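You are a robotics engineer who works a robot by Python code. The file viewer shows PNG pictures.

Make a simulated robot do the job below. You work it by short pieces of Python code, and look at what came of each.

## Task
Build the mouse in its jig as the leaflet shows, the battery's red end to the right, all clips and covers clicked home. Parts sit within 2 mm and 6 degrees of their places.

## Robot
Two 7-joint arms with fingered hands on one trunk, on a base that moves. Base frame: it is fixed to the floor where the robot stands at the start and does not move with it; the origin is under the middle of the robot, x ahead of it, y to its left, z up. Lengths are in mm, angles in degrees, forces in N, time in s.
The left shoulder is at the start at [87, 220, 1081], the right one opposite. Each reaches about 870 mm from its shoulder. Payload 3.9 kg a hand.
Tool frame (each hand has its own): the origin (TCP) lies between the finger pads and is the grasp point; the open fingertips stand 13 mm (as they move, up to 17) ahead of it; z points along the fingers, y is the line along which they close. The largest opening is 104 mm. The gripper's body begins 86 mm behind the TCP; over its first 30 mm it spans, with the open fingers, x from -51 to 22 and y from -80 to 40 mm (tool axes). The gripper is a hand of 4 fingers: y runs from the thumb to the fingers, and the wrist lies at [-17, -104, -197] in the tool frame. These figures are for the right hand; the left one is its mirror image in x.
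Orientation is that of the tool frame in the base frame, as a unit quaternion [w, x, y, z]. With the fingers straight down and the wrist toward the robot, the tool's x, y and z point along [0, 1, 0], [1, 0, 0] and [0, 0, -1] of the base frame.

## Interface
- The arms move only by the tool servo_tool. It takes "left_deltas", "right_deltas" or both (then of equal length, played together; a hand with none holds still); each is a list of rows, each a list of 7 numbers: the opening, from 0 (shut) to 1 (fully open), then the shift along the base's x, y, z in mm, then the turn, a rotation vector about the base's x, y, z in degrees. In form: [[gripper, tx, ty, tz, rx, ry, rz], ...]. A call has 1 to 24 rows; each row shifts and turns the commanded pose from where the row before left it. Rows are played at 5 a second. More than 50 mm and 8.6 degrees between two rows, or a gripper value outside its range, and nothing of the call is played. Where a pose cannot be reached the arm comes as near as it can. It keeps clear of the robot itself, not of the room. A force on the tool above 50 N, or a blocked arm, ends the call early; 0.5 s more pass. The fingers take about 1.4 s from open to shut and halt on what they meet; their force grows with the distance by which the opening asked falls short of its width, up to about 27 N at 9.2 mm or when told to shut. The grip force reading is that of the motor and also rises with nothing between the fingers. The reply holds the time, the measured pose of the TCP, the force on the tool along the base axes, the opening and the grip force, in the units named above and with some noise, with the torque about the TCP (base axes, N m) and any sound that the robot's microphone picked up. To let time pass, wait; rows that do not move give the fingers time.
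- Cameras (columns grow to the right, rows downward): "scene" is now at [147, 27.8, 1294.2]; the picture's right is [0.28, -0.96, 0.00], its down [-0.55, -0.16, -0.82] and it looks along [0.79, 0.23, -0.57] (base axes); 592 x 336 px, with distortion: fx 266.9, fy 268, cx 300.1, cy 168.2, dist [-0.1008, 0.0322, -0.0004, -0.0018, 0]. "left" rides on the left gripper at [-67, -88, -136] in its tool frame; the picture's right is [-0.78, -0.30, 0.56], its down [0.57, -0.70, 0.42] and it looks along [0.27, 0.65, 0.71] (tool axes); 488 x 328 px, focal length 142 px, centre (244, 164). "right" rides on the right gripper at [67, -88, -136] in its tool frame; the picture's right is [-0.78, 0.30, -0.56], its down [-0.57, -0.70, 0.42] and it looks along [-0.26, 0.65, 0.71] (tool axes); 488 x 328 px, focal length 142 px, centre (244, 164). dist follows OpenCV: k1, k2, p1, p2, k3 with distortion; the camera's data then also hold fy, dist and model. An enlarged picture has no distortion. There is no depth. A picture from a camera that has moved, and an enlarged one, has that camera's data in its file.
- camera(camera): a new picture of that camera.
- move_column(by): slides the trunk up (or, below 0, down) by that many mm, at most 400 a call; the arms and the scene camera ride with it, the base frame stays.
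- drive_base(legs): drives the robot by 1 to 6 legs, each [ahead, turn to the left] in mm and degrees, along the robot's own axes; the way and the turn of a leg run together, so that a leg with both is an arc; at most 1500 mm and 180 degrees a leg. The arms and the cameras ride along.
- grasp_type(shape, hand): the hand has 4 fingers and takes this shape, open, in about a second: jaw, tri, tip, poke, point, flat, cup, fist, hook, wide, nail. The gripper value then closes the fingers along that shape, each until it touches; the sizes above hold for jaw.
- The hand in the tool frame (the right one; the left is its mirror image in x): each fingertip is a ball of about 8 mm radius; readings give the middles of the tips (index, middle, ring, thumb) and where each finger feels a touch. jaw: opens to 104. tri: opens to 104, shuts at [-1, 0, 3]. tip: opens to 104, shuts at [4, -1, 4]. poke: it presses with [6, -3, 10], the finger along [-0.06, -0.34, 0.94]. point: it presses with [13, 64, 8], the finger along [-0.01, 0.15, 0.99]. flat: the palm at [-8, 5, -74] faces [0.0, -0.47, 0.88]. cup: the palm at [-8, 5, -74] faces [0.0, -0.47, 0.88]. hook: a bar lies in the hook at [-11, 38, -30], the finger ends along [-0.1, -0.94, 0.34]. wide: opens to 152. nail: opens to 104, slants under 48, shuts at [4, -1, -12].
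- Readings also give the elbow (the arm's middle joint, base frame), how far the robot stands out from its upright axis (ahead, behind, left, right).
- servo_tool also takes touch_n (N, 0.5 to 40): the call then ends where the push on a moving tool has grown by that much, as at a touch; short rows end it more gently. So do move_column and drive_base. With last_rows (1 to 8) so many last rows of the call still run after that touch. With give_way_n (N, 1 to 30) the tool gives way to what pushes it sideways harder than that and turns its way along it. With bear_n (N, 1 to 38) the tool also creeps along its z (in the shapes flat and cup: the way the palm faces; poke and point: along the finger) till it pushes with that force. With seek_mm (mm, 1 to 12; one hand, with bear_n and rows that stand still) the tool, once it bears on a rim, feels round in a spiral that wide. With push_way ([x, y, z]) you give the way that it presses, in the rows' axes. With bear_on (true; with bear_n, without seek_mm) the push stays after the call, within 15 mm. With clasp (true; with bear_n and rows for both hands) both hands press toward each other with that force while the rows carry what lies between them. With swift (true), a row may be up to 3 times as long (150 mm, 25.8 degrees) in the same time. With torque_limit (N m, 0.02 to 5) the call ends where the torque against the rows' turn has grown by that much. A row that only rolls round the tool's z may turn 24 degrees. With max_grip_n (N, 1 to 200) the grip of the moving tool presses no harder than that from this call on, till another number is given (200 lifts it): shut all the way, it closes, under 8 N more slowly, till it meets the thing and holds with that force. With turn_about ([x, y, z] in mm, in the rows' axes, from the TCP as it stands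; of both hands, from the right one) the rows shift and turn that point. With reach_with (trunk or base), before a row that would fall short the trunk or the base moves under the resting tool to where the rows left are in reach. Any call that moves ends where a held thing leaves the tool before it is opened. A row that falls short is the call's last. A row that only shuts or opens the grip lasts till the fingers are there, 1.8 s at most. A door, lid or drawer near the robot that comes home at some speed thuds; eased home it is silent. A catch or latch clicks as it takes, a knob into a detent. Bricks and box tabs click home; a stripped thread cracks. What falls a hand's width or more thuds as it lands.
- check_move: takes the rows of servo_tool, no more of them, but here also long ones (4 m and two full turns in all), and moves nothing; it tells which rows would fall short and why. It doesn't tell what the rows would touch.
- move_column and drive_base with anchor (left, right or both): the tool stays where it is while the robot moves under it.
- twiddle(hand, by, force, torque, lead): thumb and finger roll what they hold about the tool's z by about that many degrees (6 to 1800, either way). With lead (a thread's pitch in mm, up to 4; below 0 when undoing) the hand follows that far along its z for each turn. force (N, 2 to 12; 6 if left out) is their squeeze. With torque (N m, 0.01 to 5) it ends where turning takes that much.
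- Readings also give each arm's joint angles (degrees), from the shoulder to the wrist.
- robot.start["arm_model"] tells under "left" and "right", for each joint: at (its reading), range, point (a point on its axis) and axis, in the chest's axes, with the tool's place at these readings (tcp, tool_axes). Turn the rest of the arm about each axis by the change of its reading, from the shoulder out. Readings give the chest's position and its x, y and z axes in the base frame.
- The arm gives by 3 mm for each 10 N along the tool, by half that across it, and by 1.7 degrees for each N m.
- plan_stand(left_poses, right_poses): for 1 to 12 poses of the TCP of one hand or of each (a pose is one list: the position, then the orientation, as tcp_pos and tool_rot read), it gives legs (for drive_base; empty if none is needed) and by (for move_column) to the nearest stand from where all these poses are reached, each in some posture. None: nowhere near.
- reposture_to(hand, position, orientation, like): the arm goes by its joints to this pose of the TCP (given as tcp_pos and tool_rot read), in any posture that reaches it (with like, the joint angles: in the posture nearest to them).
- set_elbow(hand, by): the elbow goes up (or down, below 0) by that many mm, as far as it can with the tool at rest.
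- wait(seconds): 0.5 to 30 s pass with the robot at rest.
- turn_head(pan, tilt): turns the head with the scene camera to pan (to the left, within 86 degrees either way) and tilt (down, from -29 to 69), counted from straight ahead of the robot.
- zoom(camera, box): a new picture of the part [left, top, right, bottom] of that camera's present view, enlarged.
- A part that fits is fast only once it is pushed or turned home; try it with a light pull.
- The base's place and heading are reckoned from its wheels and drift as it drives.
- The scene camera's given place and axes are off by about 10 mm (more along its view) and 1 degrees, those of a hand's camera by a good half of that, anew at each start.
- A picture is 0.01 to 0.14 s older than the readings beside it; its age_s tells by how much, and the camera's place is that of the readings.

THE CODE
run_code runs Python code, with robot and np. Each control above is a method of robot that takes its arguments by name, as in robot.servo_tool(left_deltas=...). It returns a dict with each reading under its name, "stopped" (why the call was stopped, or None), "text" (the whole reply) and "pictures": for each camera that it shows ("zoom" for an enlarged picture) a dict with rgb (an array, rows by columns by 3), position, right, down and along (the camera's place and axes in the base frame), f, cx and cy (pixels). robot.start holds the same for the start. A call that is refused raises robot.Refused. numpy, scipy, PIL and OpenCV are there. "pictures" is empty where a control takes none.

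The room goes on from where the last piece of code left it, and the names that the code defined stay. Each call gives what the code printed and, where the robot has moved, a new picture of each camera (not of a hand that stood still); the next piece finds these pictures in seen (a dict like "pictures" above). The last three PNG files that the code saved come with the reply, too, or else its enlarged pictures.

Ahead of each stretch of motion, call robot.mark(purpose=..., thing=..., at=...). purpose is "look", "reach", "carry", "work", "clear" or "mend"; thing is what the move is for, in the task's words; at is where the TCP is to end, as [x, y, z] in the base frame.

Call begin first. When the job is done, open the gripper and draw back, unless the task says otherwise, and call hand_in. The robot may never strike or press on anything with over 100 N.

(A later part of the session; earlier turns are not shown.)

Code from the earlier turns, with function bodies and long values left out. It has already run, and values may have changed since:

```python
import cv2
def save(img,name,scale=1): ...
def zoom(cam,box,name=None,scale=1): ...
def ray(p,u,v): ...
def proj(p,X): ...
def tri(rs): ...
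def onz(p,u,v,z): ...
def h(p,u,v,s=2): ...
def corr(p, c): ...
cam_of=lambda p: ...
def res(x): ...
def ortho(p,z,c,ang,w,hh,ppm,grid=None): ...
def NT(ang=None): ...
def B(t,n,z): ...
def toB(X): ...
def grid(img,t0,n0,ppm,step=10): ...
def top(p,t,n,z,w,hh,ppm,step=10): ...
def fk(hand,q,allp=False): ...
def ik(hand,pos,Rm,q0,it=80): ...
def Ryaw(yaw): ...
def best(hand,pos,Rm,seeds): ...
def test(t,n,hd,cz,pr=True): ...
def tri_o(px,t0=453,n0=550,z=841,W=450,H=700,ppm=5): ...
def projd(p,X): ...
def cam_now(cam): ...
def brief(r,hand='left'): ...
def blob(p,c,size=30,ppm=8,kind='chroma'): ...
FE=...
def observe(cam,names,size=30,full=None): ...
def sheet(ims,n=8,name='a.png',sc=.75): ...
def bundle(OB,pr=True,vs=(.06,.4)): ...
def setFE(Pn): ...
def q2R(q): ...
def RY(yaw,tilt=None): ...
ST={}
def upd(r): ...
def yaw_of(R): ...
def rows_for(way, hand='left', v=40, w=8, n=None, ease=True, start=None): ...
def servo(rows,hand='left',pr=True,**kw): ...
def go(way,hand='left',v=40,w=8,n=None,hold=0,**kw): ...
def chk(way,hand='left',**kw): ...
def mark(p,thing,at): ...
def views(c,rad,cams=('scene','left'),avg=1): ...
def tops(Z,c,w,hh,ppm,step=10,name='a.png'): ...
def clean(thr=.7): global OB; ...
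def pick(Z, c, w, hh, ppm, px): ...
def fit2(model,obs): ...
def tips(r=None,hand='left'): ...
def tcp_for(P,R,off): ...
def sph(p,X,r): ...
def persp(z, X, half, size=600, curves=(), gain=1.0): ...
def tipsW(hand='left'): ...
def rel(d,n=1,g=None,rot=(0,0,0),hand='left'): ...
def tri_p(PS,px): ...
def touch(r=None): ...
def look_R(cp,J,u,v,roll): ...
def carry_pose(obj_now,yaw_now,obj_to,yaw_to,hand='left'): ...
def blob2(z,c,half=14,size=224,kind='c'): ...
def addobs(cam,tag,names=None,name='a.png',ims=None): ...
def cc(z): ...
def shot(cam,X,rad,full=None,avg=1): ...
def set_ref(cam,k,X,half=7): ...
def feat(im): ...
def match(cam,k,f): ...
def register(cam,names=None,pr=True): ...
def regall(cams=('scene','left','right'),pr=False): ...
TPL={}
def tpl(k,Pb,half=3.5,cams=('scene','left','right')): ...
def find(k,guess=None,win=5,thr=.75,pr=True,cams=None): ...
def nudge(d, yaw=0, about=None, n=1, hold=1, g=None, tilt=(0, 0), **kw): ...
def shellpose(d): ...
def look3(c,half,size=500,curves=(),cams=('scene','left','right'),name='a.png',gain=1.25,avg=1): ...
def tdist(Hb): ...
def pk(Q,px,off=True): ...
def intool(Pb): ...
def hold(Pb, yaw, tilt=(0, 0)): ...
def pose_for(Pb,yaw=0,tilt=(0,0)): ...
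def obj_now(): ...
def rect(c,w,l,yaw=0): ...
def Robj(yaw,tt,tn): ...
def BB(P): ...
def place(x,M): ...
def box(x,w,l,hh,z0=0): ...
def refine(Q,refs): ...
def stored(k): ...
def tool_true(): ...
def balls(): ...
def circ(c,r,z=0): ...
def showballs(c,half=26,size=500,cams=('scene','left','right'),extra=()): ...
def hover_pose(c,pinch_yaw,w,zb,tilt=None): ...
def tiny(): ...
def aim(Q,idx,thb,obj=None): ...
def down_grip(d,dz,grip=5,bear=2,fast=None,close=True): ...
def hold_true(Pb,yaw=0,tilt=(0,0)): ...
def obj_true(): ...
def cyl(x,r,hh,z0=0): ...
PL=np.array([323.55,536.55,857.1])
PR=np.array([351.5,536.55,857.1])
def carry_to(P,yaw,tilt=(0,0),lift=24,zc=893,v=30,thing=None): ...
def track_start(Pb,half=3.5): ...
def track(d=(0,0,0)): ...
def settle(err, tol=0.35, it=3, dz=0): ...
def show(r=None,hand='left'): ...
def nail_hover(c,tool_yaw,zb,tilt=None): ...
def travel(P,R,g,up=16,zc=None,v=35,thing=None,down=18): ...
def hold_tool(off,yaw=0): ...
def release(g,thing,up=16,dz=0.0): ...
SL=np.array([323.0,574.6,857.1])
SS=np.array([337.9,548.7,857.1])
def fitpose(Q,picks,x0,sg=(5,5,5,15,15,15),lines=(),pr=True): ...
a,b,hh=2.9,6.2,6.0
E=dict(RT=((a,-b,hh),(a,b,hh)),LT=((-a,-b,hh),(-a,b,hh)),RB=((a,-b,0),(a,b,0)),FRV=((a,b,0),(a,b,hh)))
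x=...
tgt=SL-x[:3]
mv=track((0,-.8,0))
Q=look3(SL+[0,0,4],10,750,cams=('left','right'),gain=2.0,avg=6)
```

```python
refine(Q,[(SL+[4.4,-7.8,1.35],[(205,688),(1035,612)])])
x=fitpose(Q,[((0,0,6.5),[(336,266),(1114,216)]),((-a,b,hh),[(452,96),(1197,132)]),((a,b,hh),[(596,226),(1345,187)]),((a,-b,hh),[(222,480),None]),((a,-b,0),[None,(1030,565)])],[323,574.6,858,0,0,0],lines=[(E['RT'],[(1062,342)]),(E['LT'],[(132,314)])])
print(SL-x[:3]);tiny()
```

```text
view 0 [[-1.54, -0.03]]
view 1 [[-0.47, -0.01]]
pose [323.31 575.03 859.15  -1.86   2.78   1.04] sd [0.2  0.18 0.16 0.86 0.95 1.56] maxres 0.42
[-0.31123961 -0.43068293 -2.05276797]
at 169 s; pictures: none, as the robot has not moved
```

```python
Q=look3(SL+[0,0,4],10,750,cams=('left','right'),gain=2.0,avg=2,name=None)
refine(Q,[((330.9,571.1,867.05),[(425,468),(1240,287)]),((330.9,577.95,867.05),[(622,337),(1410,208)])])
x=fitpose(Q,[((0,0,6.5),[(336,266),(1114,216)]),((-a,b,hh),[(452,96),(1197,132)]),((a,b,hh),[(596,226),(1345,187)]),((a,-b,hh),[(222,480),None]),((a,-b,0),[None,(1030,565)])],[323,574.6,858,0,0,0],lines=[(E['RT'],[(1062,342)]),(E['LT'],[(132,314)])])
print(SL-x[:3],[proj(q,B(*(SL+[4.4,-7.8,1.35]))).round() for q in Q]);tiny()
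```

```text
view 0 [[-1.38, -0.18], [-1.41, 0.01]]
view 1 [[-0.61, -0.34], [-0.64, -0.21]]
pose [323.16 575.36 858.68  -2.68   3.62   0.53] sd [0.18 0.17 0.15 0.71 0.85 1.4 ] maxres 0.28
[-0.15887386 -0.75514264 -1.58010773] [array([208., 686.]), array([279., 602.])]
at 169 s; pictures: none, as the robot has not moved
```

```python
mark('mend','a red switch',ST['left'][0]+B(0,-1,0))
r=servo(rel((0,-0.9,0.7),1)+rel((0,0,0),1,g=0.0),max_grip_n=2);touch()
regall(('left','right'),pr=True);Q=look3(SL+[0,0,4],10,750,cams=('left','right'),gain=2.0,avg=4)
```

```text
t170.0 tcp [321.2 576.  854.6] yaw 13.5 tilt [0.3 1.8] F [0.  0.  1.2] w 6.8 g 1.6 cz 1270.9  
['left_touch: [[-3.9, 2.9, -6.9], -, -, [-2.1, -10.2, -8.5]]']
left ['jFR', 'jNL'] max res 0.01 d [ 0.02 -0.02  0.02 -3.04 -0.81  1.93]
right ['jNL', 'jNR', 'jFR'] max res 0.01 d [ 0.01 -0.   -0.    0.09  0.09  0.03]
at 170 s; pictures: scene, left, a.png
```

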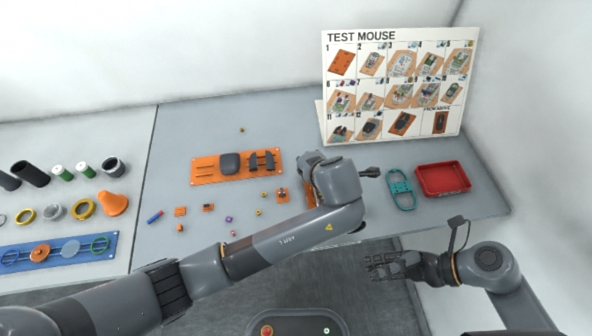

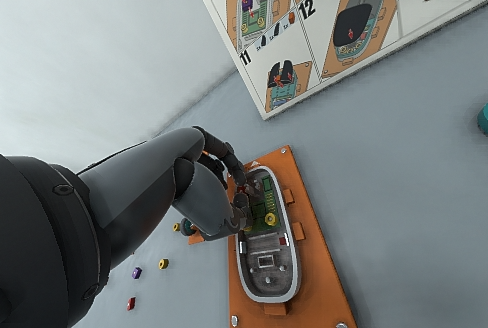

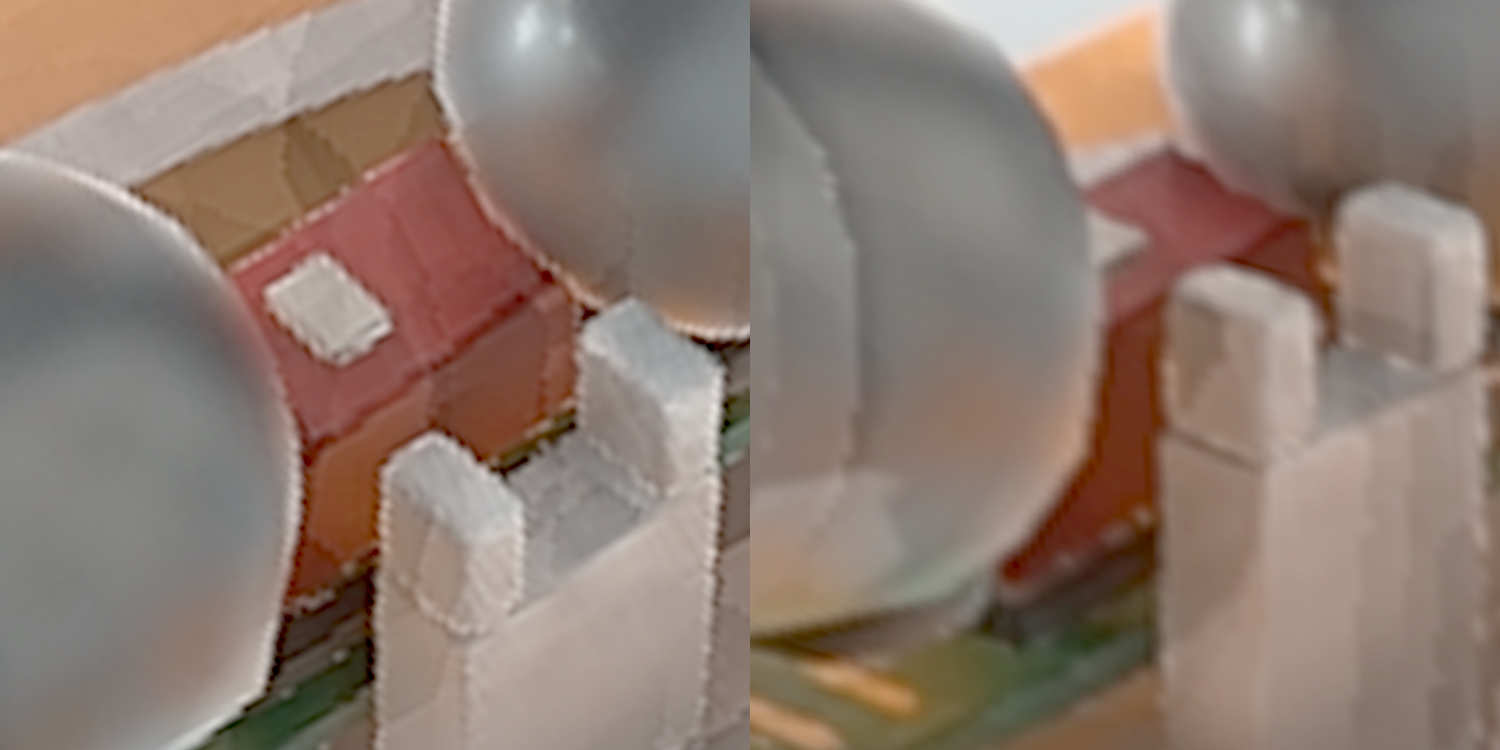

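```python
refine(Q,[((330.9,571.1,867.05),[(452,472),(1240,286)]),((330.9,577.95,867.05),[(650,342),(1410,208)])])
x=fitpose(Q,[((0,0,6.5),[(328,305),(1085,234)]),((-a,b,hh),[(443,135),(1170,147)])],[323,574.6,858,0,0,0],sg=(5,5,5,5,5,5),lines=[(E['RT'],[(304,452),(555,280),(1105,322),(1300,222)]),(E['LT'],[(230,270),(1088,190)]),(E['RB'],[(290,612),(570,405),(1005,588),(1152,508)]),(E['FRV'],[(581,330)])])
print(SL-x[:3]);tiny()
```

```text
view 0 [[-0.69, -0.03], [-0.7, 0.16]]
view 1 [[-0.61, -0.36], [-0.64, -0.21]]
pose [323.5  573.94 858.68  -1.58   2.9   -0.6 ] sd [0.15 0.15 0.13 0.88 0.96 0.95] maxres 0.21
[-0.49981251  0.65673683 -1.58456003]
at 170 s; pictures: none, as the robot has not moved
```

```python
track_start(toB(place(x,(0,2,6))),2.5);tgt=SL-x[:3]
r=nudge((-0.6,0.6,-0.2),0.8,x[:3],hold=2);touch();mv=track((-.5,.6,-.5));print('to go',(tgt-mv).round(2))
Q=look3(SL+[0,0,4],10,500,cams=('left','right'),gain=2.0,avg=4)
```

```text
t170.7 tcp [321.2 576.2 854.6] yaw 14.1 tilt [0.3 1.7] F [0.1 0.6 1.1] w 6.3 g 1.6 cz 1270.9  
   asked [-0.63  0.57 -0.2 ] read [-0.03  0.28  0.  ]
['left_mean force: [0.23, 0.16, 0.43]', 'left_touch: [[-4.3, 1.9, -7.6], -, -, [-2.3, -10.7, -8.5]]']
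o [323.42 575.68 864.76] e 0.04 {'l': 0.98, 'r': 0.96}
to go [-0.45  0.64 -1.59]
at 171 s; pictures: scene, a.png
```

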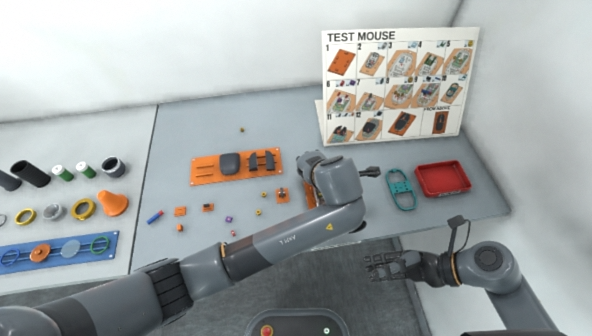

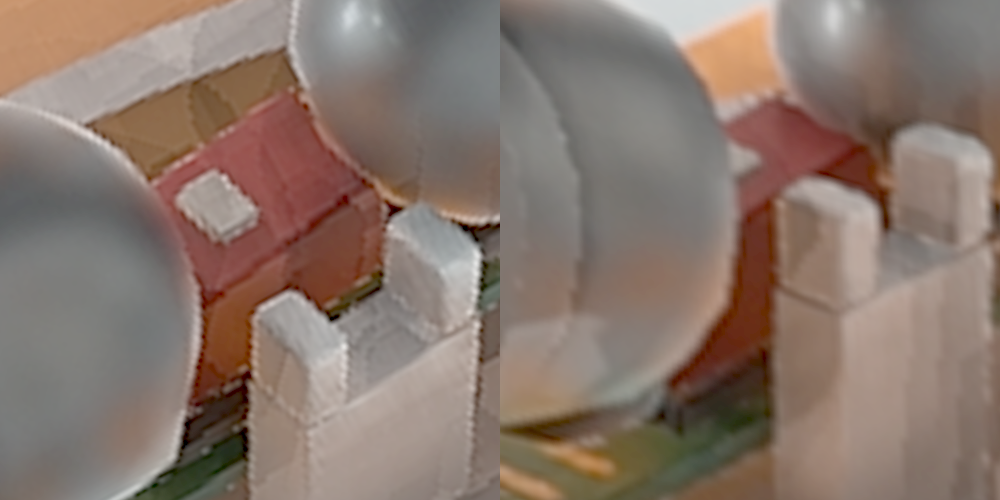

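```python
r=nudge((-0.5,0.6,0),hold=2);touch();mv=track((-.4,.5,-.5));print('to go',(tgt-mv).round(2))
Q=look3(SL+[0,0,4],10,500,cams=('left','right'),gain=2.0,avg=4)
```

```text
t171.4 tcp [321.8 576.2 856.2] yaw 14.1 tilt [0.3 1.7] F [ 0.1  0.3 -0.4] w 6.3 g 2.0 cz 1270.9  
   asked [-0.5  0.6  0. ] read [ 0.64 -0.01  1.6 ]
['left_mean force: [0.14, -0.06, 0.68]', 'left_touch: [[-4.5, 2.1, -7.1], -, -, [-1.7, -10.7, -9.2]]']
o [322.81 575.82 864.74] e 0.08 {'l': 0.98, 'r': 0.89}
to go [ 0.16  0.5  -1.57]
at 171 s; pictures: scene, a.png
```

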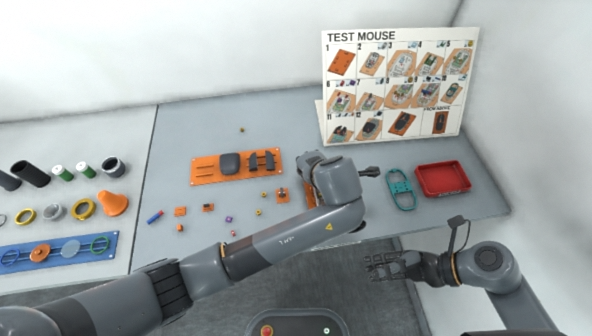

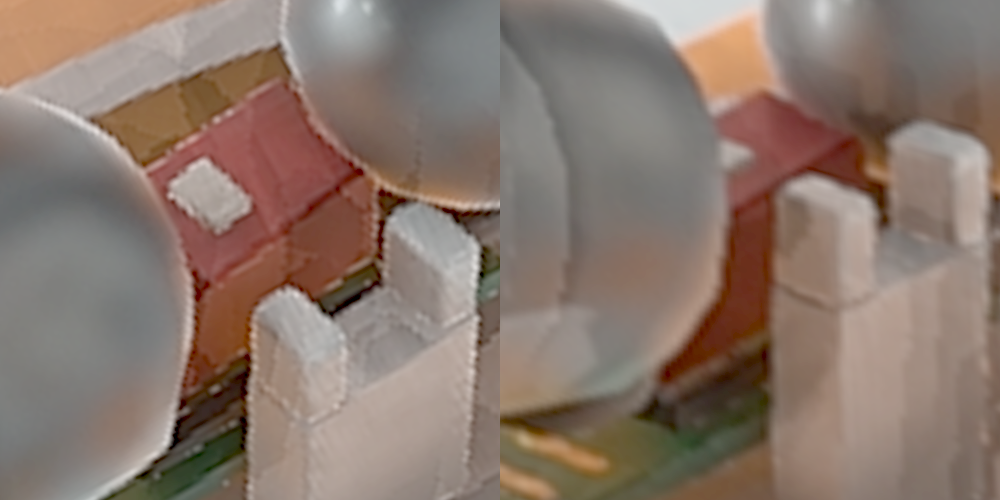

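```python
r=nudge((0,0.55,-0.4),hold=2);touch();mv=track((0,.5,-.7));print('to go',(tgt-mv).round(2))
Q=look3(SL+[0,0,4],10,500,cams=('left','right'),gain=2.0,avg=4)
```

```text
t172.1 tcp [320.6 577.3 854.9] yaw 14.1 tilt [0.3 1.7] F [0.6 0.1 0.6] w 6.3 g 2.1 cz 1270.9  
   asked [ 0.    0.55 -0.4 ] read [-1.23  1.02 -1.3 ]
['left_mean force: [-0.56, 0.07, 0.15]', 'left_touch: [[-4.1, 2.4, -7.5], -, -, [-1.7, -10.6, -9.2]]']
o [322.62 576.46 864.57] e 0.39 {'l': 0.94, 'r': 0.82}
to go [ 0.36 -0.14 -1.4 ]
at 172 s; pictures: scene, a.png
```

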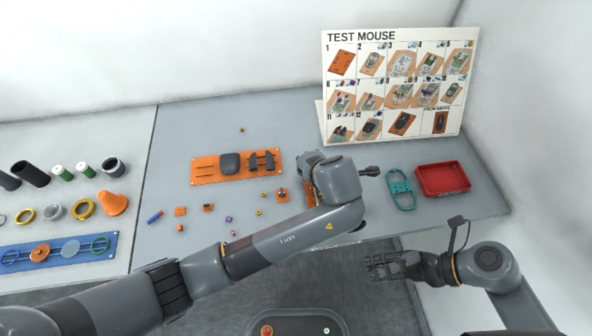

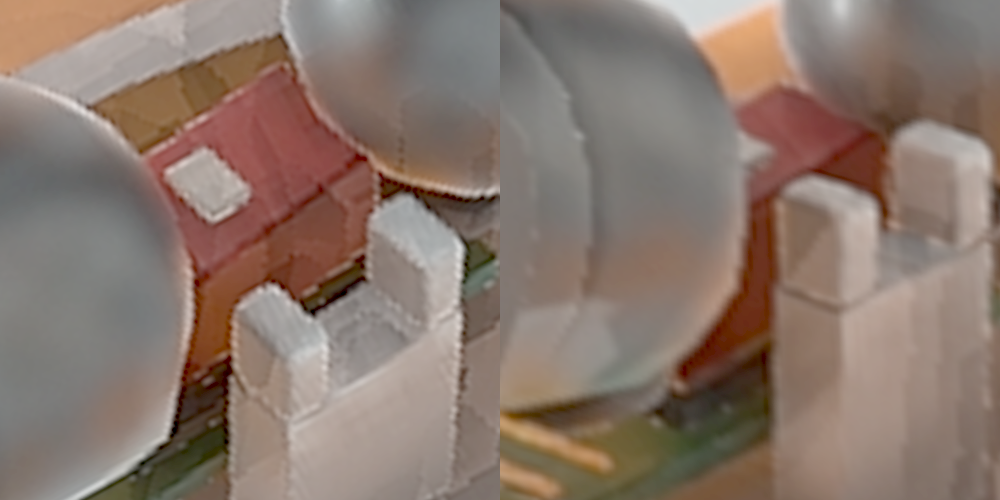

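```python
def _match2(c_,X,half,T,win):
    m_=T.shape[0];n=m_+2*int(win*10);q=persp(shot(c_,X,half+win+3),X,half*n/m_,n)
    bl=lambda a:cv2.GaussianBlur(a.astype(np.float32),(0,0),1.2)
    m=cv2.matchTemplate(bl(q['rgb']),bl(T),cv2.TM_CCOEFF_NORMED);i,j=np.unravel_index(m.argmax(),m.shape)
    if not(0<i<m.shape[0]-1 and 0<j<m.shape[1]-1): return q,None,0
    sp=lambda a,b,c:(a-c)/(2*(a-2*b+c))
    return q,np.array([j+sp(*m[i,j-1:j+2])+m_/2,i+sp(*m[i-1:i+2,j])+m_/2]),float(m.max())
def track_start(Pb,half=3.5,ref=None,rhalf=3.5,cams=('left','right')):
    tpl('o',Pb,half,cams);ST['trk']=np.array(Pb,float);TPL.pop('ref',None)
    if ref is not None: tpl('ref',ref,rhalf,cams)
def track(d=(0,0,0),win=3.5):
    t=TPL['o'];regall(tuple(t['T']));X=B(*(t['P']+np.array(d)));rs=[];sc=[]
    for c_,T in t['T'].items():
        q,uv,s=_match2(c_,X,t['half'],T,win);sc.append(round(s,2))
        if s<.6: continue
        o_,dd=ray(q,*uv)
        if 'ref' in TPL:
            f=TPL['ref'];Xr=B(*f['P']);q2,uv2,s2=_match2(c_,Xr,f['half'],f['T'][c_],2.5);sc.append(round(s2,2))
            if s2>.7:
                o2,d2=ray(q2,*uv2);o_=o_+(Xr-(o2+d2*((Xr-o2)@d2)))
        rs.append((o_,dd))
    if len(rs)<2: print('lost',sc);return None
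    X,e=tri(rs);t['P']=toB(X);print('   track',sc,'e %.2f'%max(e),end=' ');return t['P']-ST['trk']
r=nudge((0.1,-0.1,0),0,x[:3],hold=0,tilt=(-2.5,0))
r=servo(rel((0,0,-2.4),4),touch_n=2.5);touch()
regall(('left','right'));Q=look3(SL+[0,0,4],10,750,cams=('left','right'),gain=2.0,avg=4)
```

```text
t172.6 tcp [320.6 577.5 855.5] yaw 14.1 tilt [-0.1 -0.3] F [-0.3 -1.   1.2] w 6.3 g 2.0 cz 1270.9  
   asked [ 0.1  -0.27 -0.14] read [0.05 0.22 0.6 ]
t174.0 tcp [319.8 576.7 854.5] yaw 14.1 tilt [-0.1 -0.3] F [-1.   0.3  0.3] w 6.7 g 1.6 cz 1270.9 STOP stopped in row 4 (left hand): the force on the tool changed by as much as w ['heard: snap']
['left_touch: [[-6.6, 2.8, -8.1], -, -, [-2.6, -11.2, -9.1]]']
at 174 s; pictures: scene, a.png
```

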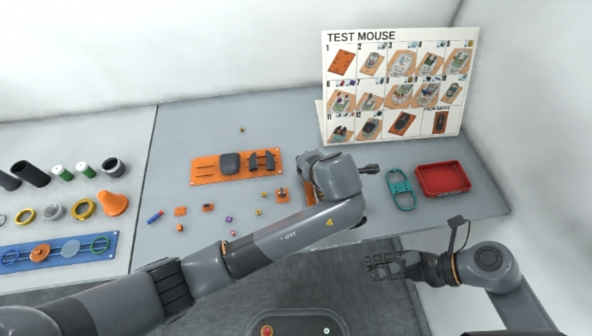

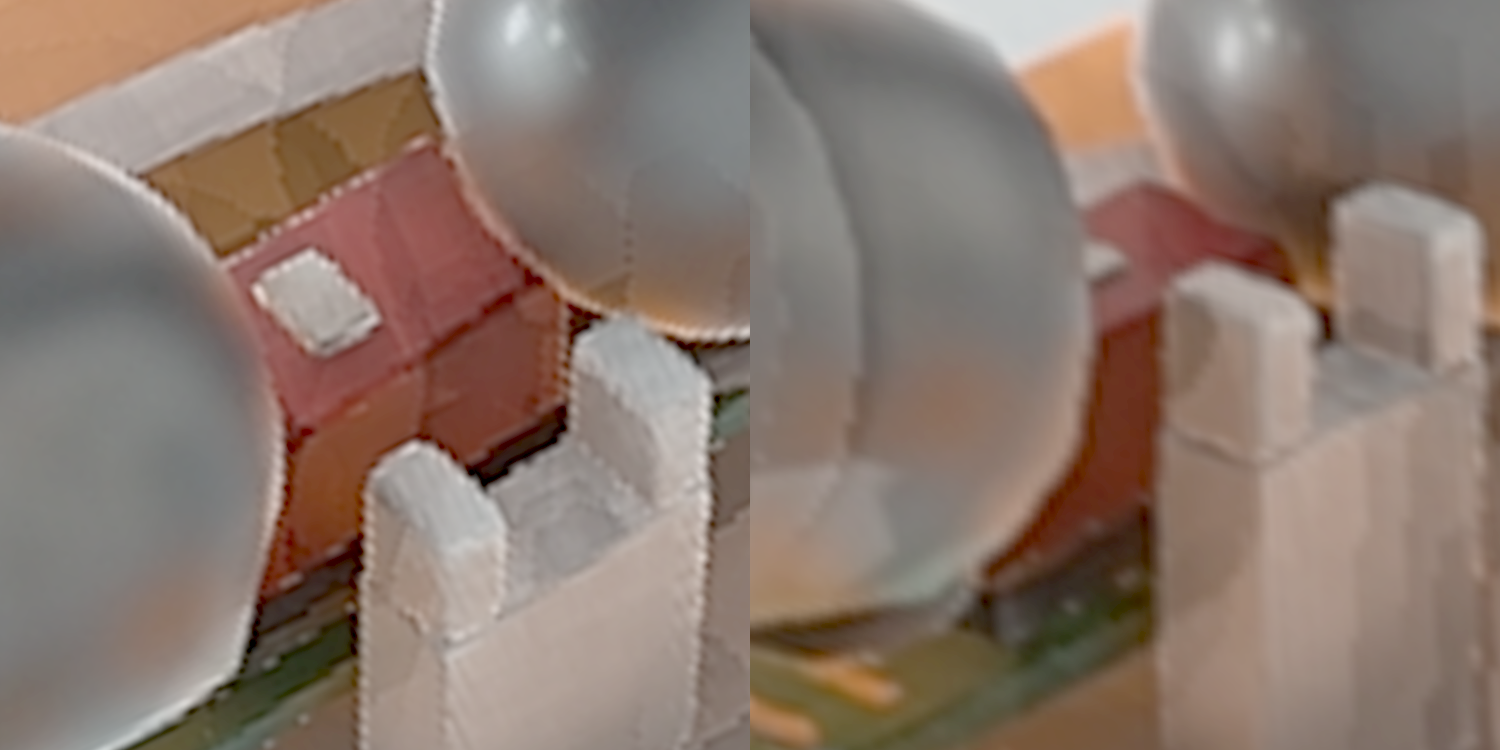

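```python
release(.16,'a red switch',dz=.7)
c=FE['sw1'];P,R=nail_hover(c,20.5+13,841.1+9+11)
r=travel(P,R,.22,thing='the second red switch');tips()
register('left',['w1','w2','sw1','tNR']);register('right');register('scene')
Q=look3((c[0],c[1],853),26,700,cams=('left','right'),gain=1.6,avg=2)
Z=views((c[0],c[1],845),14,('left',),avg=2);im=tops(Z,(c[0],c[1],847.1),24,24,16,5,name=None)
Q2=look3(SL+[0,0,4],13,384,cams=('scene','right'),gain=1.6,avg=4,name=None);save(np.hstack([im]+[q['rgb'] for q in Q2]),'b.png')
```

```text
t175.3 tcp [320.5 576.8 855.2] yaw 14.1 tilt [-0.1 -0.3] F [-0.4  0.1 -0.8] w 15.8 g 0.0 cz 1270.9  
t177.7 tcp [ 95.  471.9 847.1] yaw 33.4 tilt [ 0.4 -0.1] F [-1.1  0.1  0.6] w 22.7 g 0.0 cz 1270.9  
tool idx [ -9.4  19.  -11.8] thb [ -0.8 -19.4 -12.6] | idx [ 92.3 492.9 858.8] thb [106.3 456.2 859.8] mid [ 99.27 474.55 859.33] pinch yaw 20.8
left ['w1', 'w2', 'sw1', 'tNR'] max res 0.12 d [ 0.02 -0.02  0.04 -3.11 -1.13  2.06]
right ['jNL', 'jNR', 'jFR'] max res 0.02 d [ 0.   -0.01  0.01  0.08 -0.01  0.01]
scene ['jNL', 'jNR'] max res 0.03 d [ 0.   -0.   -0.01 -0.   -0.04 -0.  ]
at 178 s; pictures: scene, left, a.png, b.png
```

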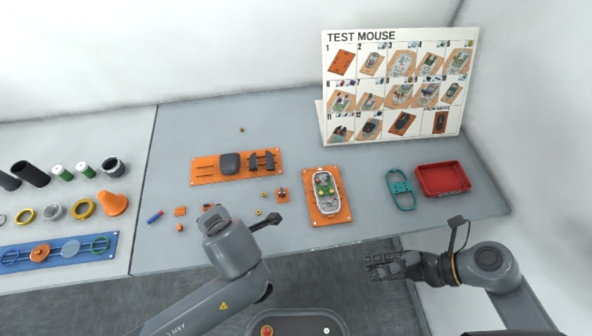

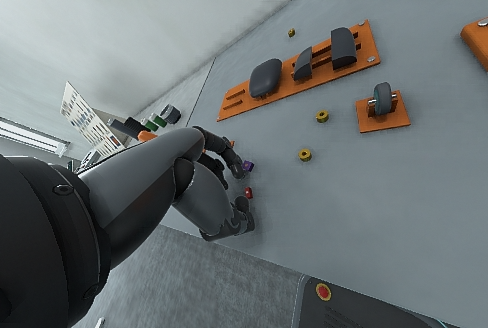

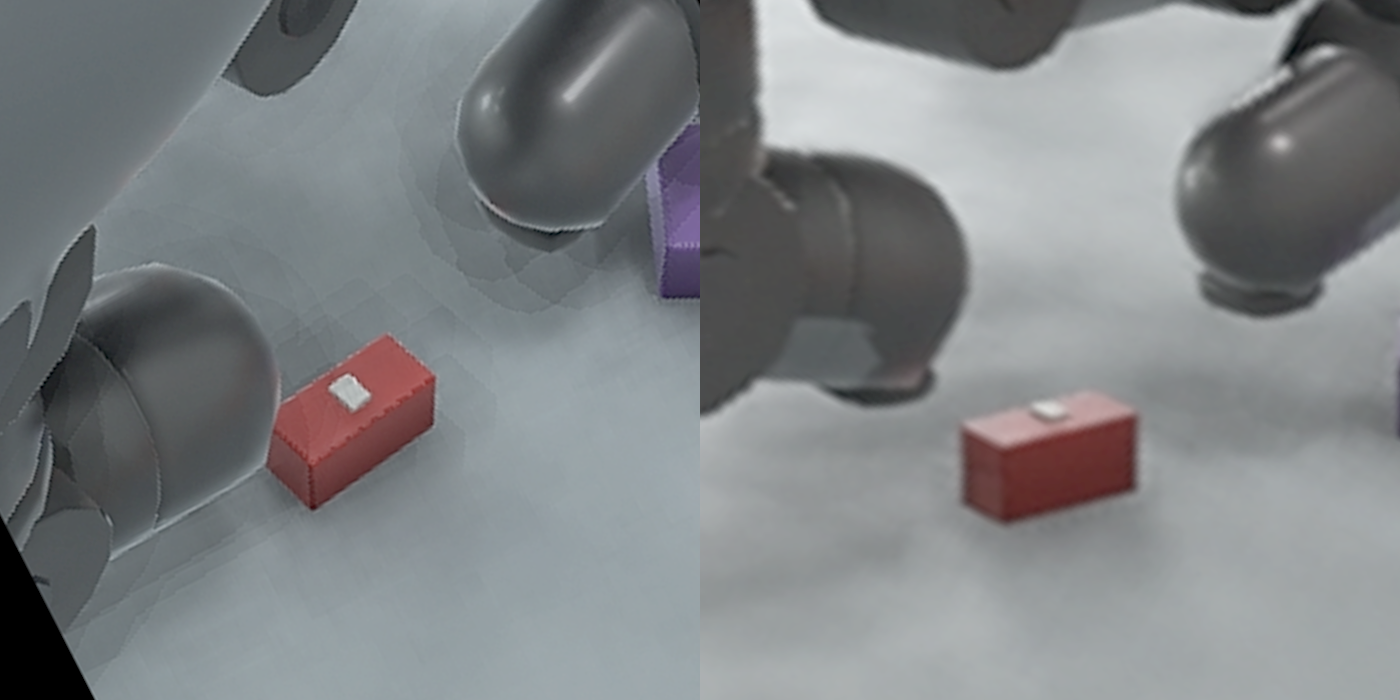

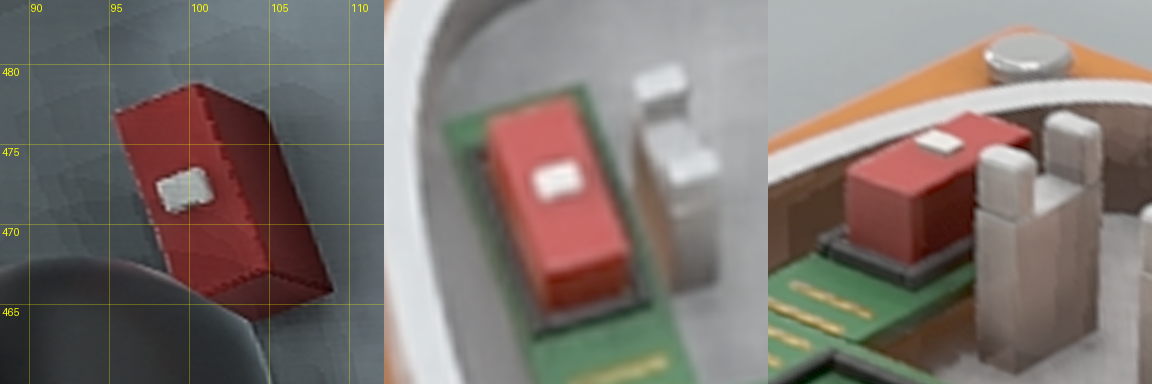

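```python
c=FE['sens'];P,R=nail_hover(c,-111+13,841.1+9+12);p0,R0=ST['left']
mark('reach','the sensor',P-[0,0,12])
way=[(p0+B(0,8,14),RY(20),.23),(P+B(0,-8,14),RY(-50),.23),(P,R,.23)];chk(way)
r=go(way,hold=1);tips()
register('left',['w1','w2','sw1','sens','jNL']);register('right');register('scene')
Q=look3((c[0],c[1],853),30,520,gain=1.6,avg=2)
Z=views((c[0],c[1],845),14,('left','scene'),avg=2);im=tops(Z,(c[0],c[1],847.6),26,26,14,5,name='b.png')
```

```text
19 every row is in reach
left fingertips at the last pose, as now bent (base frame): [[458.0, 233.0, 863.0], [463.0, 262.0, 897.0], [478.0, 275.0, 905.0], [444.0, 270.0, 864.0]]
t181.9 tcp [ 96.8 513.  851.5] yaw -98.0 tilt [0.2 0.3] F [-1.  -0.6  0.4] w 23.4 g 0.0 cz 1269.9  
tool idx [ -8.7  19.  -11.9] thb [ -0.8 -19.4 -12.6] | idx [114.3 501.7 863.4] thb [ 77.4 514.8 864. ] mid [ 95.85 508.23 863.72] pinch yaw -109.6
left ['w2', 'sw1', 'sens', 'jNL'] max res 1.28 d [ 0.06  0.13  0.05 -0.84 -1.29  0.49]
right ['jNL', 'jNR', 'jFR'] max res 0.02 d [ 0.   -0.01  0.    0.07  0.01 -0.  ]
scene ['jNL', 'jNR'] max res 0.03 d [ 0.    0.    0.01  0.01 -0.04  0.02]
at 182 s; pictures: scene, left, a.png, b.png
```

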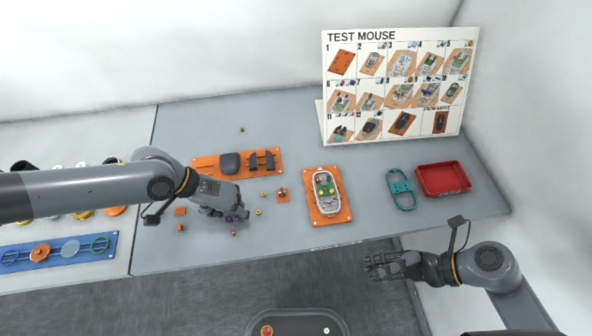

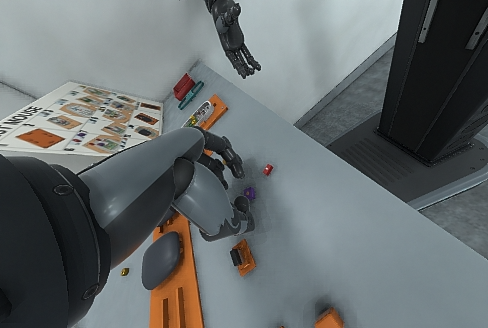

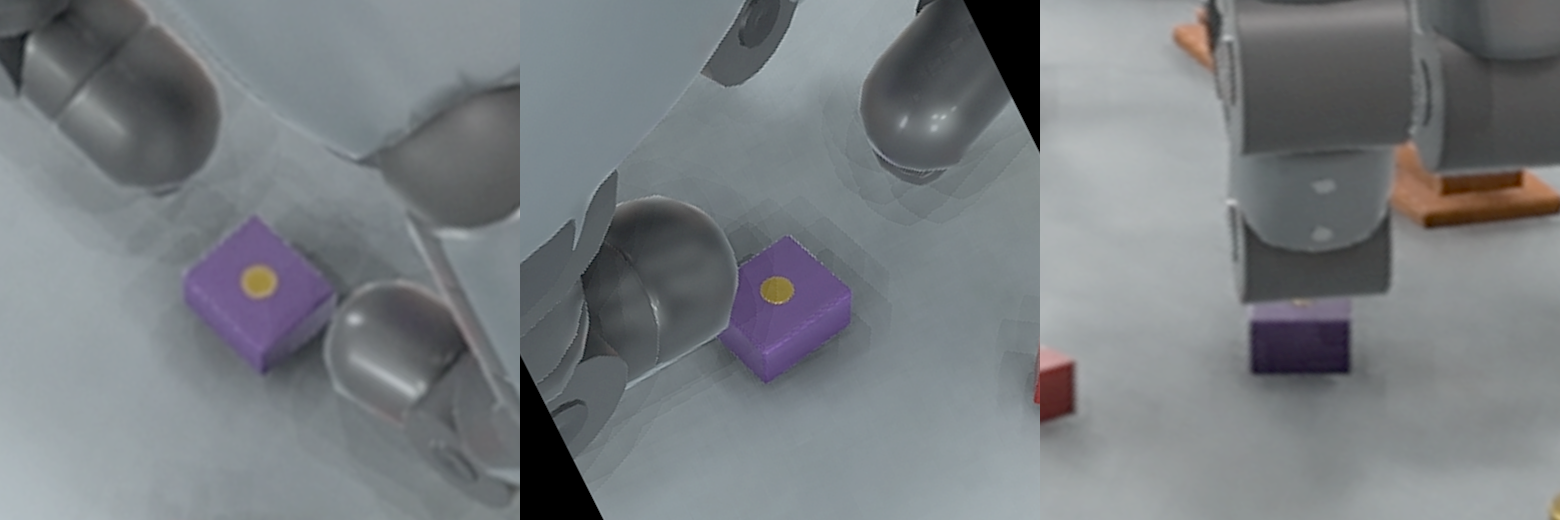

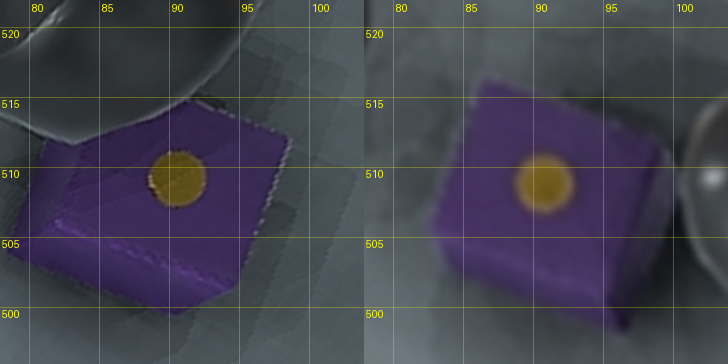

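```python
refine(Q,[((90.8,508.9,847.9),[(258,282),(777,290),None])])
m,O=aim(Q,[(388,343),(922,109),None],[(154,121),(664,268),None],[(258,282),(777,290),None])
d=O-m;r=down_grip(d,m[2]-(841.1+9.1),grip=5,bear=3)
Q=look3((O[0],O[1],847),18,500,cams=('scene','left'),gain=1.6,avg=2)
```

```text
view 0 [[-0.15, 0.28]]
view 1 [[-0.35, 0.31]]
idx [110.89 501.01 864.31] 0.21 thb [ 75.18 513.71 866.62] 0.01 mid [ 93.04 507.36 865.46] yaw -109.6 gap 23.3 | vs reading [-2.8 -0.9  1.7] true tool [ -9.4  14.2 -12.3] [ -1.9 -23.  -14.7]
obj [ 90.8 508.9 847.9] 0.0 to go [ -2.23   1.54 -17.56]
t183.9 tcp [ 91.9 516.7 835.1] yaw -97.9 tilt [0.2 0.2] F [-0.5 -0.3  1. ] w 23.5 g 0.1 cz 1269.9 STOP stopped in row 7 (left hand): the force on the tool changed by as much as w 
['left_touch: [[-9.8, 17.4, -4.7], -, -, -]']
t186.0 tcp [ 91.8 517.  834.7] yaw -97.9 tilt [0.2 0.3] F [0.1 0.9 3.7] w 9.5 g 5.1 cz 1270.0  
tool idx [ -8.5   9.4 -12.3] thb [ -0.9 -15.6 -13.6] | idx [ 99.9 507.2 847. ] thb [ 76.1 518.1 848.2] mid [ 87.99 512.67 847.61] pinch yaw -114.8
['left_mean force: [0.24, 0.24, 3.01]', 'left_touch: [[-6.5, 6.1, -7.3], -, -, [-2.9, -10.3, -11.4]]']
at 186 s; pictures: scene, left, a.png
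```

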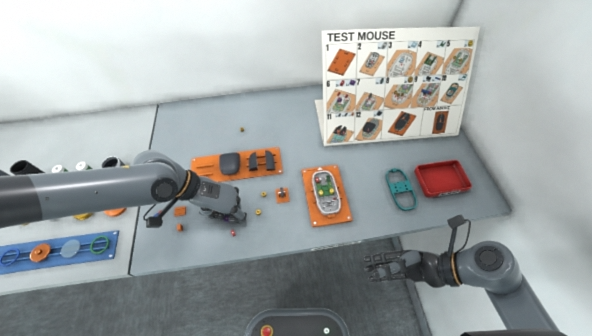

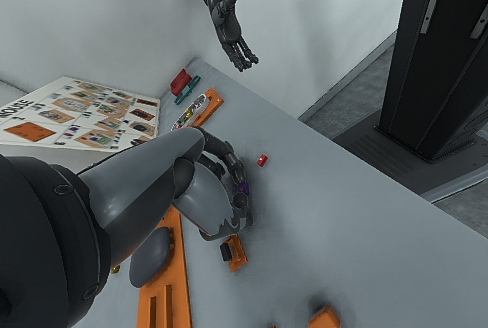

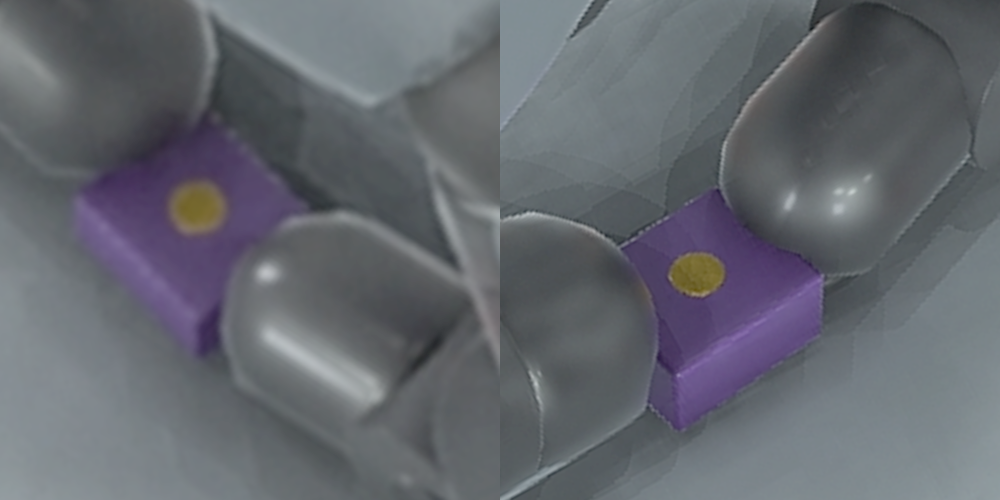

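```python
hold_tool((-5.3,-2.3,-4.8),-20)
r=carry_to(SS+[0,0,9],0,(0,0),thing='the sensor',zc=897)
regall(pr=True)
Q=look3(SS+[0,0,6],17,520,[rect(SS+[0,0,1.35],16.7,14.7)],gain=1.5,avg=3)
```

```text
['left_touch: [[-4.4, 3.7, -8.8], -, -, [-2.4, -9.3, -10.7]]']
t189.6 tcp [335.6 554.8 857.5] yaw -78.1 tilt [-0.2  0.2] F [ 0.2  0.2 -0.9] w 8.0 g 4.8 cz 1270.2  
['left_touch: [[-5.2, 3.3, -7.8], -, -, [-2.0, -9.3, -10.5]]']
scene ['jNL', 'jNR'] max res 0.05 d [-0.   -0.   -0.01  0.02  0.01 -0.02]
left ['jNL', 'jNR', 'tNR'] max res 0.07 d [-0.04 -0.01  0.08 -0.74 -0.2  -1.12]
right ['jNL', 'jNR', 'jFR'] max res 0.01 d [-0.01  0.01  0.   -0.14 -0.06  0.07]
at 190 s; pictures: scene, left, a.png
```

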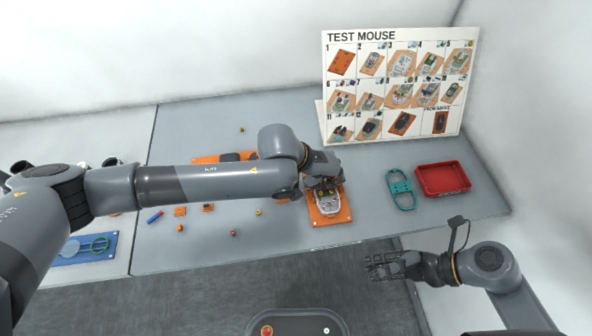

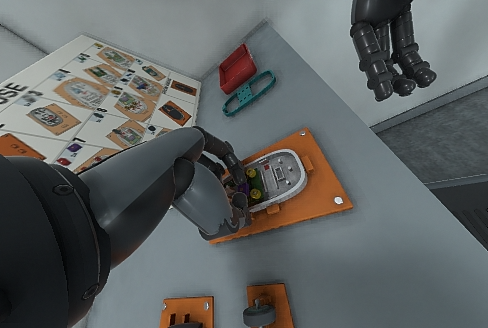

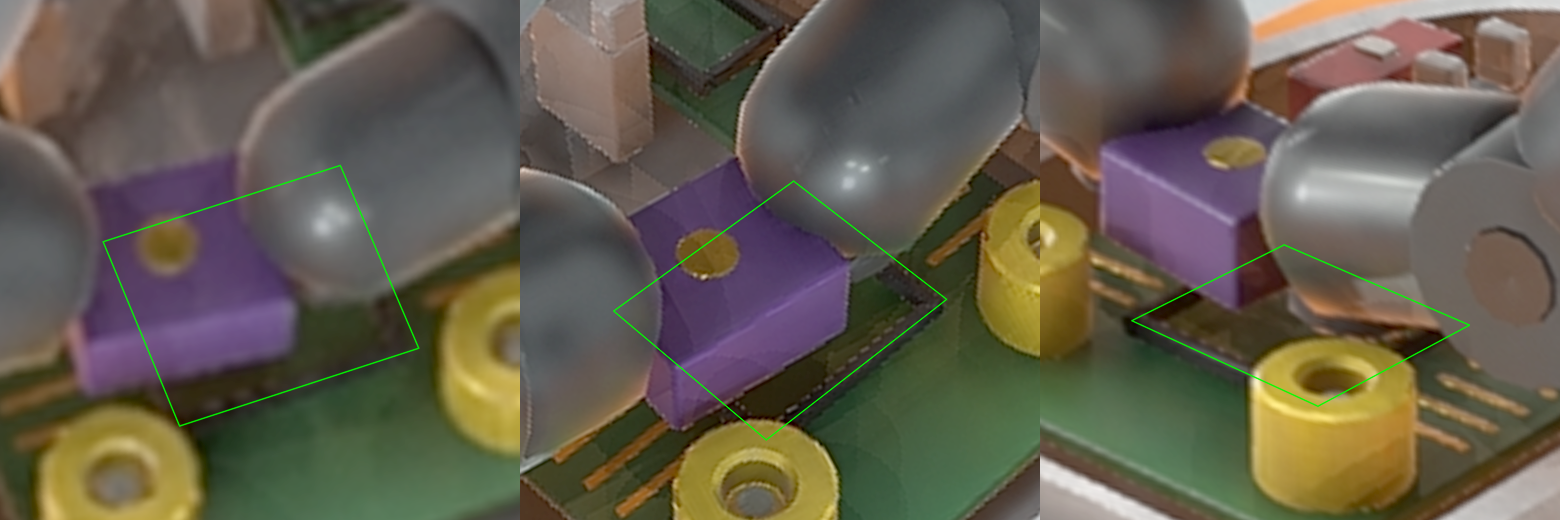

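```python
refine(Q,[(PL+[0,0,6.4],[(118,470),(756,480),None]),(PR+[0,0,6.4],[None,None,(1334,378)]),(SS+[-8.35,-7.35,1.35],[(180,428),None,(1124,322)]),(SS+[8.35,-7.35,1.35],[None,(938,300),None])])
a,b,hh=6.9,5.8,6.6
x=fitpose(Q,[((0,0,hh+.1),[(166,244),(707,253),(1233,152)]),((-a,-b,hh),[(82,338),(675,367),(1103,148)]),((-a,-b,0),[(88,397),(677,430),(1101,230)]),((a,-b,hh),[(295,303),(848,261),(1235,222)]),((a,-b,0),[(293,353),(847,322),(1233,310)])],[336,548,863,0,0,0])
print(SS-x[:3]);tiny()
```

```text
view 0 [[0.08, -0.55], [0.06, 0.16]]
view 1 [[0.45, -0.74], [-0.5, 0.07]]
view 2 [[0.44, -0.89], [-0.48, 0.12]]
pose [331.62 548.93 861.42  -6.32  -0.18   0.66] sd [0.07 0.07 0.1  0.48 0.8  0.53] maxres 0.37
[ 6.2771462  -0.23346026 -4.31811419]
at 190 s; pictures: none, as the robot has not moved
```

```python
refine(Q,[(SS+[-8.35,-7.35,1.35],[(180,428),None,(1124,322)]),(SS+[8.35,-7.35,1.35],[None,(938,300),None])])
x=fitpose(Q,[((0,0,hh+.1),[(166,244),(707,253),(1233,152)]),((-a,-b,hh),[(82,338),(675,367),(1103,148)]),((-a,-b,0),[(88,397),(677,430),(1101,230)]),((a,-b,hh),[(295,303),(848,261),(1235,222)]),((a,-b,0),[(293,353),(847,322),(1233,310)])],[336,548,863,0,0,0])
tgt=SS-x[:3];print(tgt)
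r=nudge((tgt[0],tgt[1],-1.0),-x[3],x[:3],n=2,hold=1);touch()
regall();Q=look3(SS+[0,-2,5],15,520,gain=1.6,avg=4)
```

```text
view 0 [[-0.01, 0.36]]
view 1 [[-0.5, 0.43]]
view 2 [[-0.46, 0.51]]
pose [332.   548.98 861.99  -6.87   0.04   0.31] sd [0.11 0.11 0.13 0.76 1.09 0.69] maxres 0.57
[ 5.90486858 -0.27570011 -4.88513234]
t190.3 tcp [343.1 555.8 859.5] yaw -71.0 tilt [0.4 0.2] F [-0.8 -0.4  0.4] w 8.0 g 5.2 cz 1270.2  
   asked [ 5.18  0.12 -1.  ] read [7.43 0.99 2.  ]
['left_touch: [[-4.7, 4.1, -8.3], -, -, [-1.8, -9.0, -10.3]]']
at 190 s; pictures: scene, left, a.png
```

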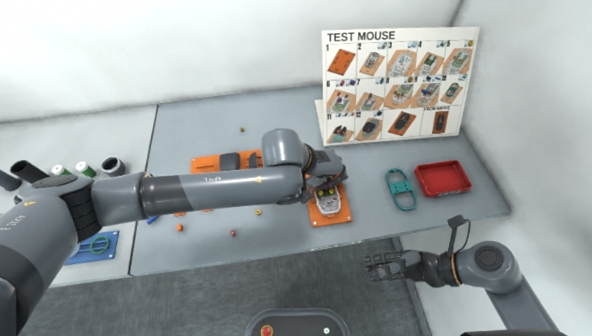

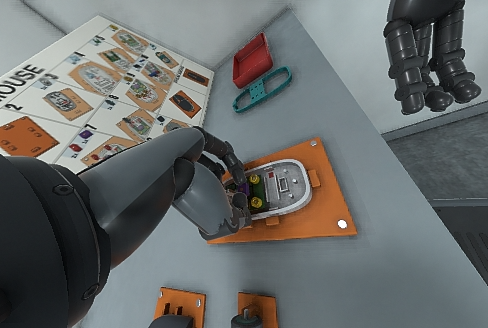

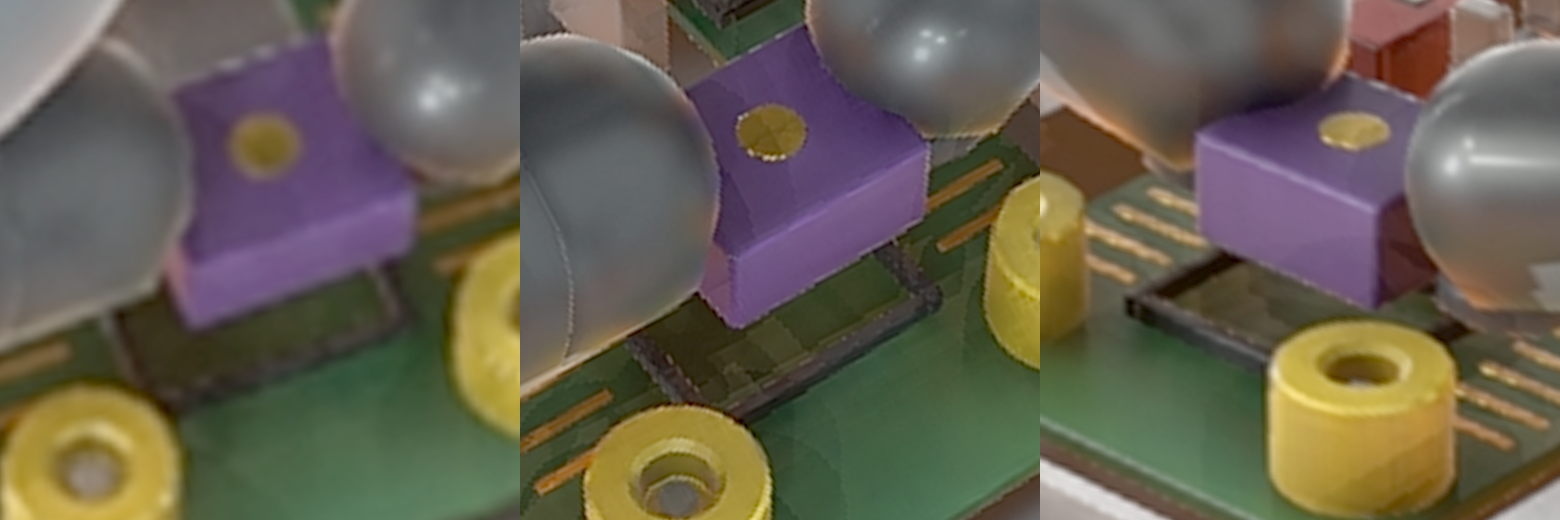

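```python
import inspect
show()
```

```text
t190.3 tcp [343.1 555.8 859.5] yaw -71.0 tilt [0.4 0.2] F [-0.8 -0.4  0.4] w 8.0 g 5.2 cz 1270.2
at 190 s; pictures: none, as the robot has not moved
```

```python
regall()
Q=look3(np.array(SS)+[0,-2,5],15,520,avg=2)
```

```text
at 190 s; pictures: a.png
```

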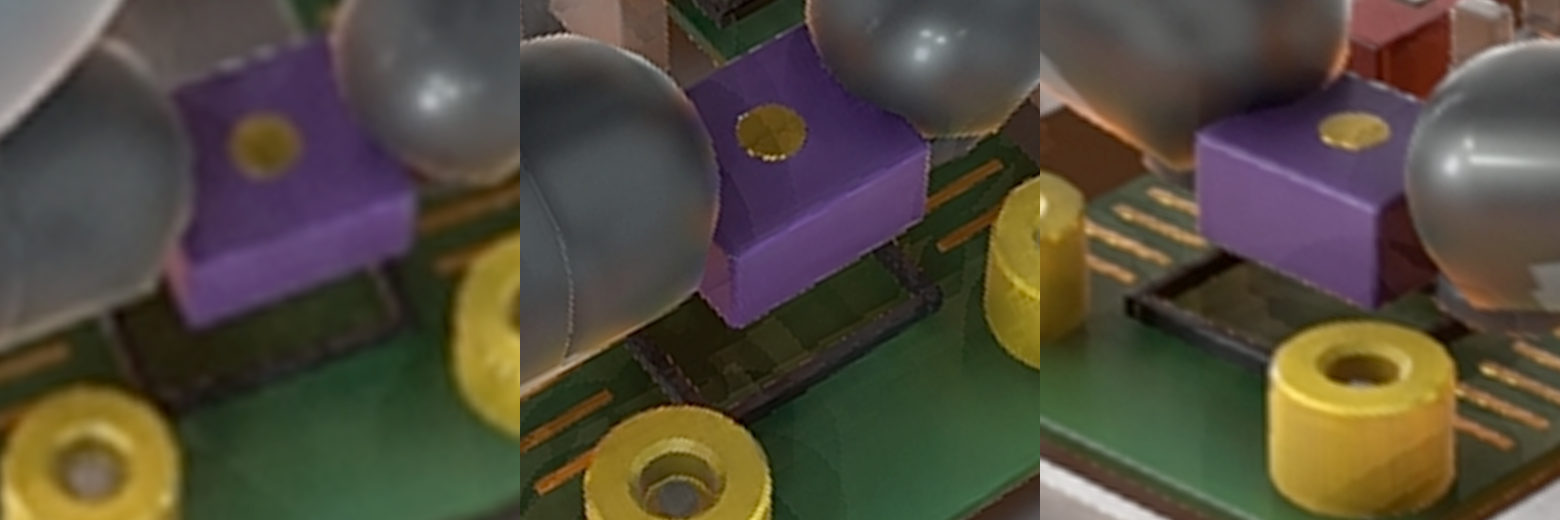

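```python
print(SS,PL,PR)
S0=np.array(SS)
NLs=S0+[-8.35,-7.35,1.35];NRs=S0+[8.35,-7.35,1.35]
for i,q in enumerate(Q):
    print(i,(proj(q,B(*NLs))+[i*520,0]).round(),(proj(q,B(*NRs))+[i*520,0]).round(),(proj(q,B(*(np.array(PL)+[0,0,7])))+[i*520,0]).round(),(proj(q,B(*(np.array(PR)+[0,0,7])))+[i*520,0]).round())
import copy
Q0=copy.deepcopy(Q)
refine(Q,[(NLs,[(163,403),None,(1125,296)]),(NRs,[(412,318),(943,292),None])])
a,b,hh=6.9,5.8,6.6
x=fitpose(Q,[((0,0,hh),[(265,145),(771,131),(1354,129)]),((-a,-b,hh),[(184,265),(733,257),(1197,133)]),((-a,-b,0),[(193,332),(738,329),(1199,237)]),((a,-b,hh),[(414,192),(928,140),(1379,210)]),((a,-b,0),[(411,252),(925,215),(1378,311)])],list(S0+[0,0,6])+[0,0,0])
print(x[:3]-S0)
def draw(Q,curves,name='a.png'):
    ims=[]
    for q in Q:
        im=q['rgb'].copy()
        for cv_ in curves:
            col=(0,255,0)
            if isinstance(cv_,tuple): cv_,col=cv_
            cv2.polylines(im,[(proj(q,cv_)*16).round().astype(np.int32)],False,col,1,cv2.LINE_AA,4)
        ims.append(im)
    save(np.hstack(ims),name)
draw(Q,box(x,2*a,2*b,hh)+[(rect(S0+[0,0,1.35],16.7,14.7),(255,255,0)),(rect(S0+[0,0,1.35],14.7,12.7),(255,0,0))])
```

```text
[337.9 548.7 857.1] [323.55 536.55 857.1 ] [351.5  536.55 857.1 ]
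0 [157. 411.] [427. 322.] [ 86. 466.] [544. 316.]
1 [714. 427.] [949. 292.] [671. 482.] [1077.  245.]
2 [1133.  300.] [1343.  398.] [999. 210.] [1354.  372.]
view 0 [[0.37, -0.46], [-0.89, -0.25]]
view 1 [[-0.32, 0.0]]
view 2 [[-0.46, -0.26]]
pose [339.66 549.66 862.63   1.61  -0.37  -0.01] sd [0.08 0.1  0.11 0.55 0.92 0.5 ] maxres 0.76
[1.7627986  0.96369572 5.52689685]
at 190 s; pictures: a.png
```

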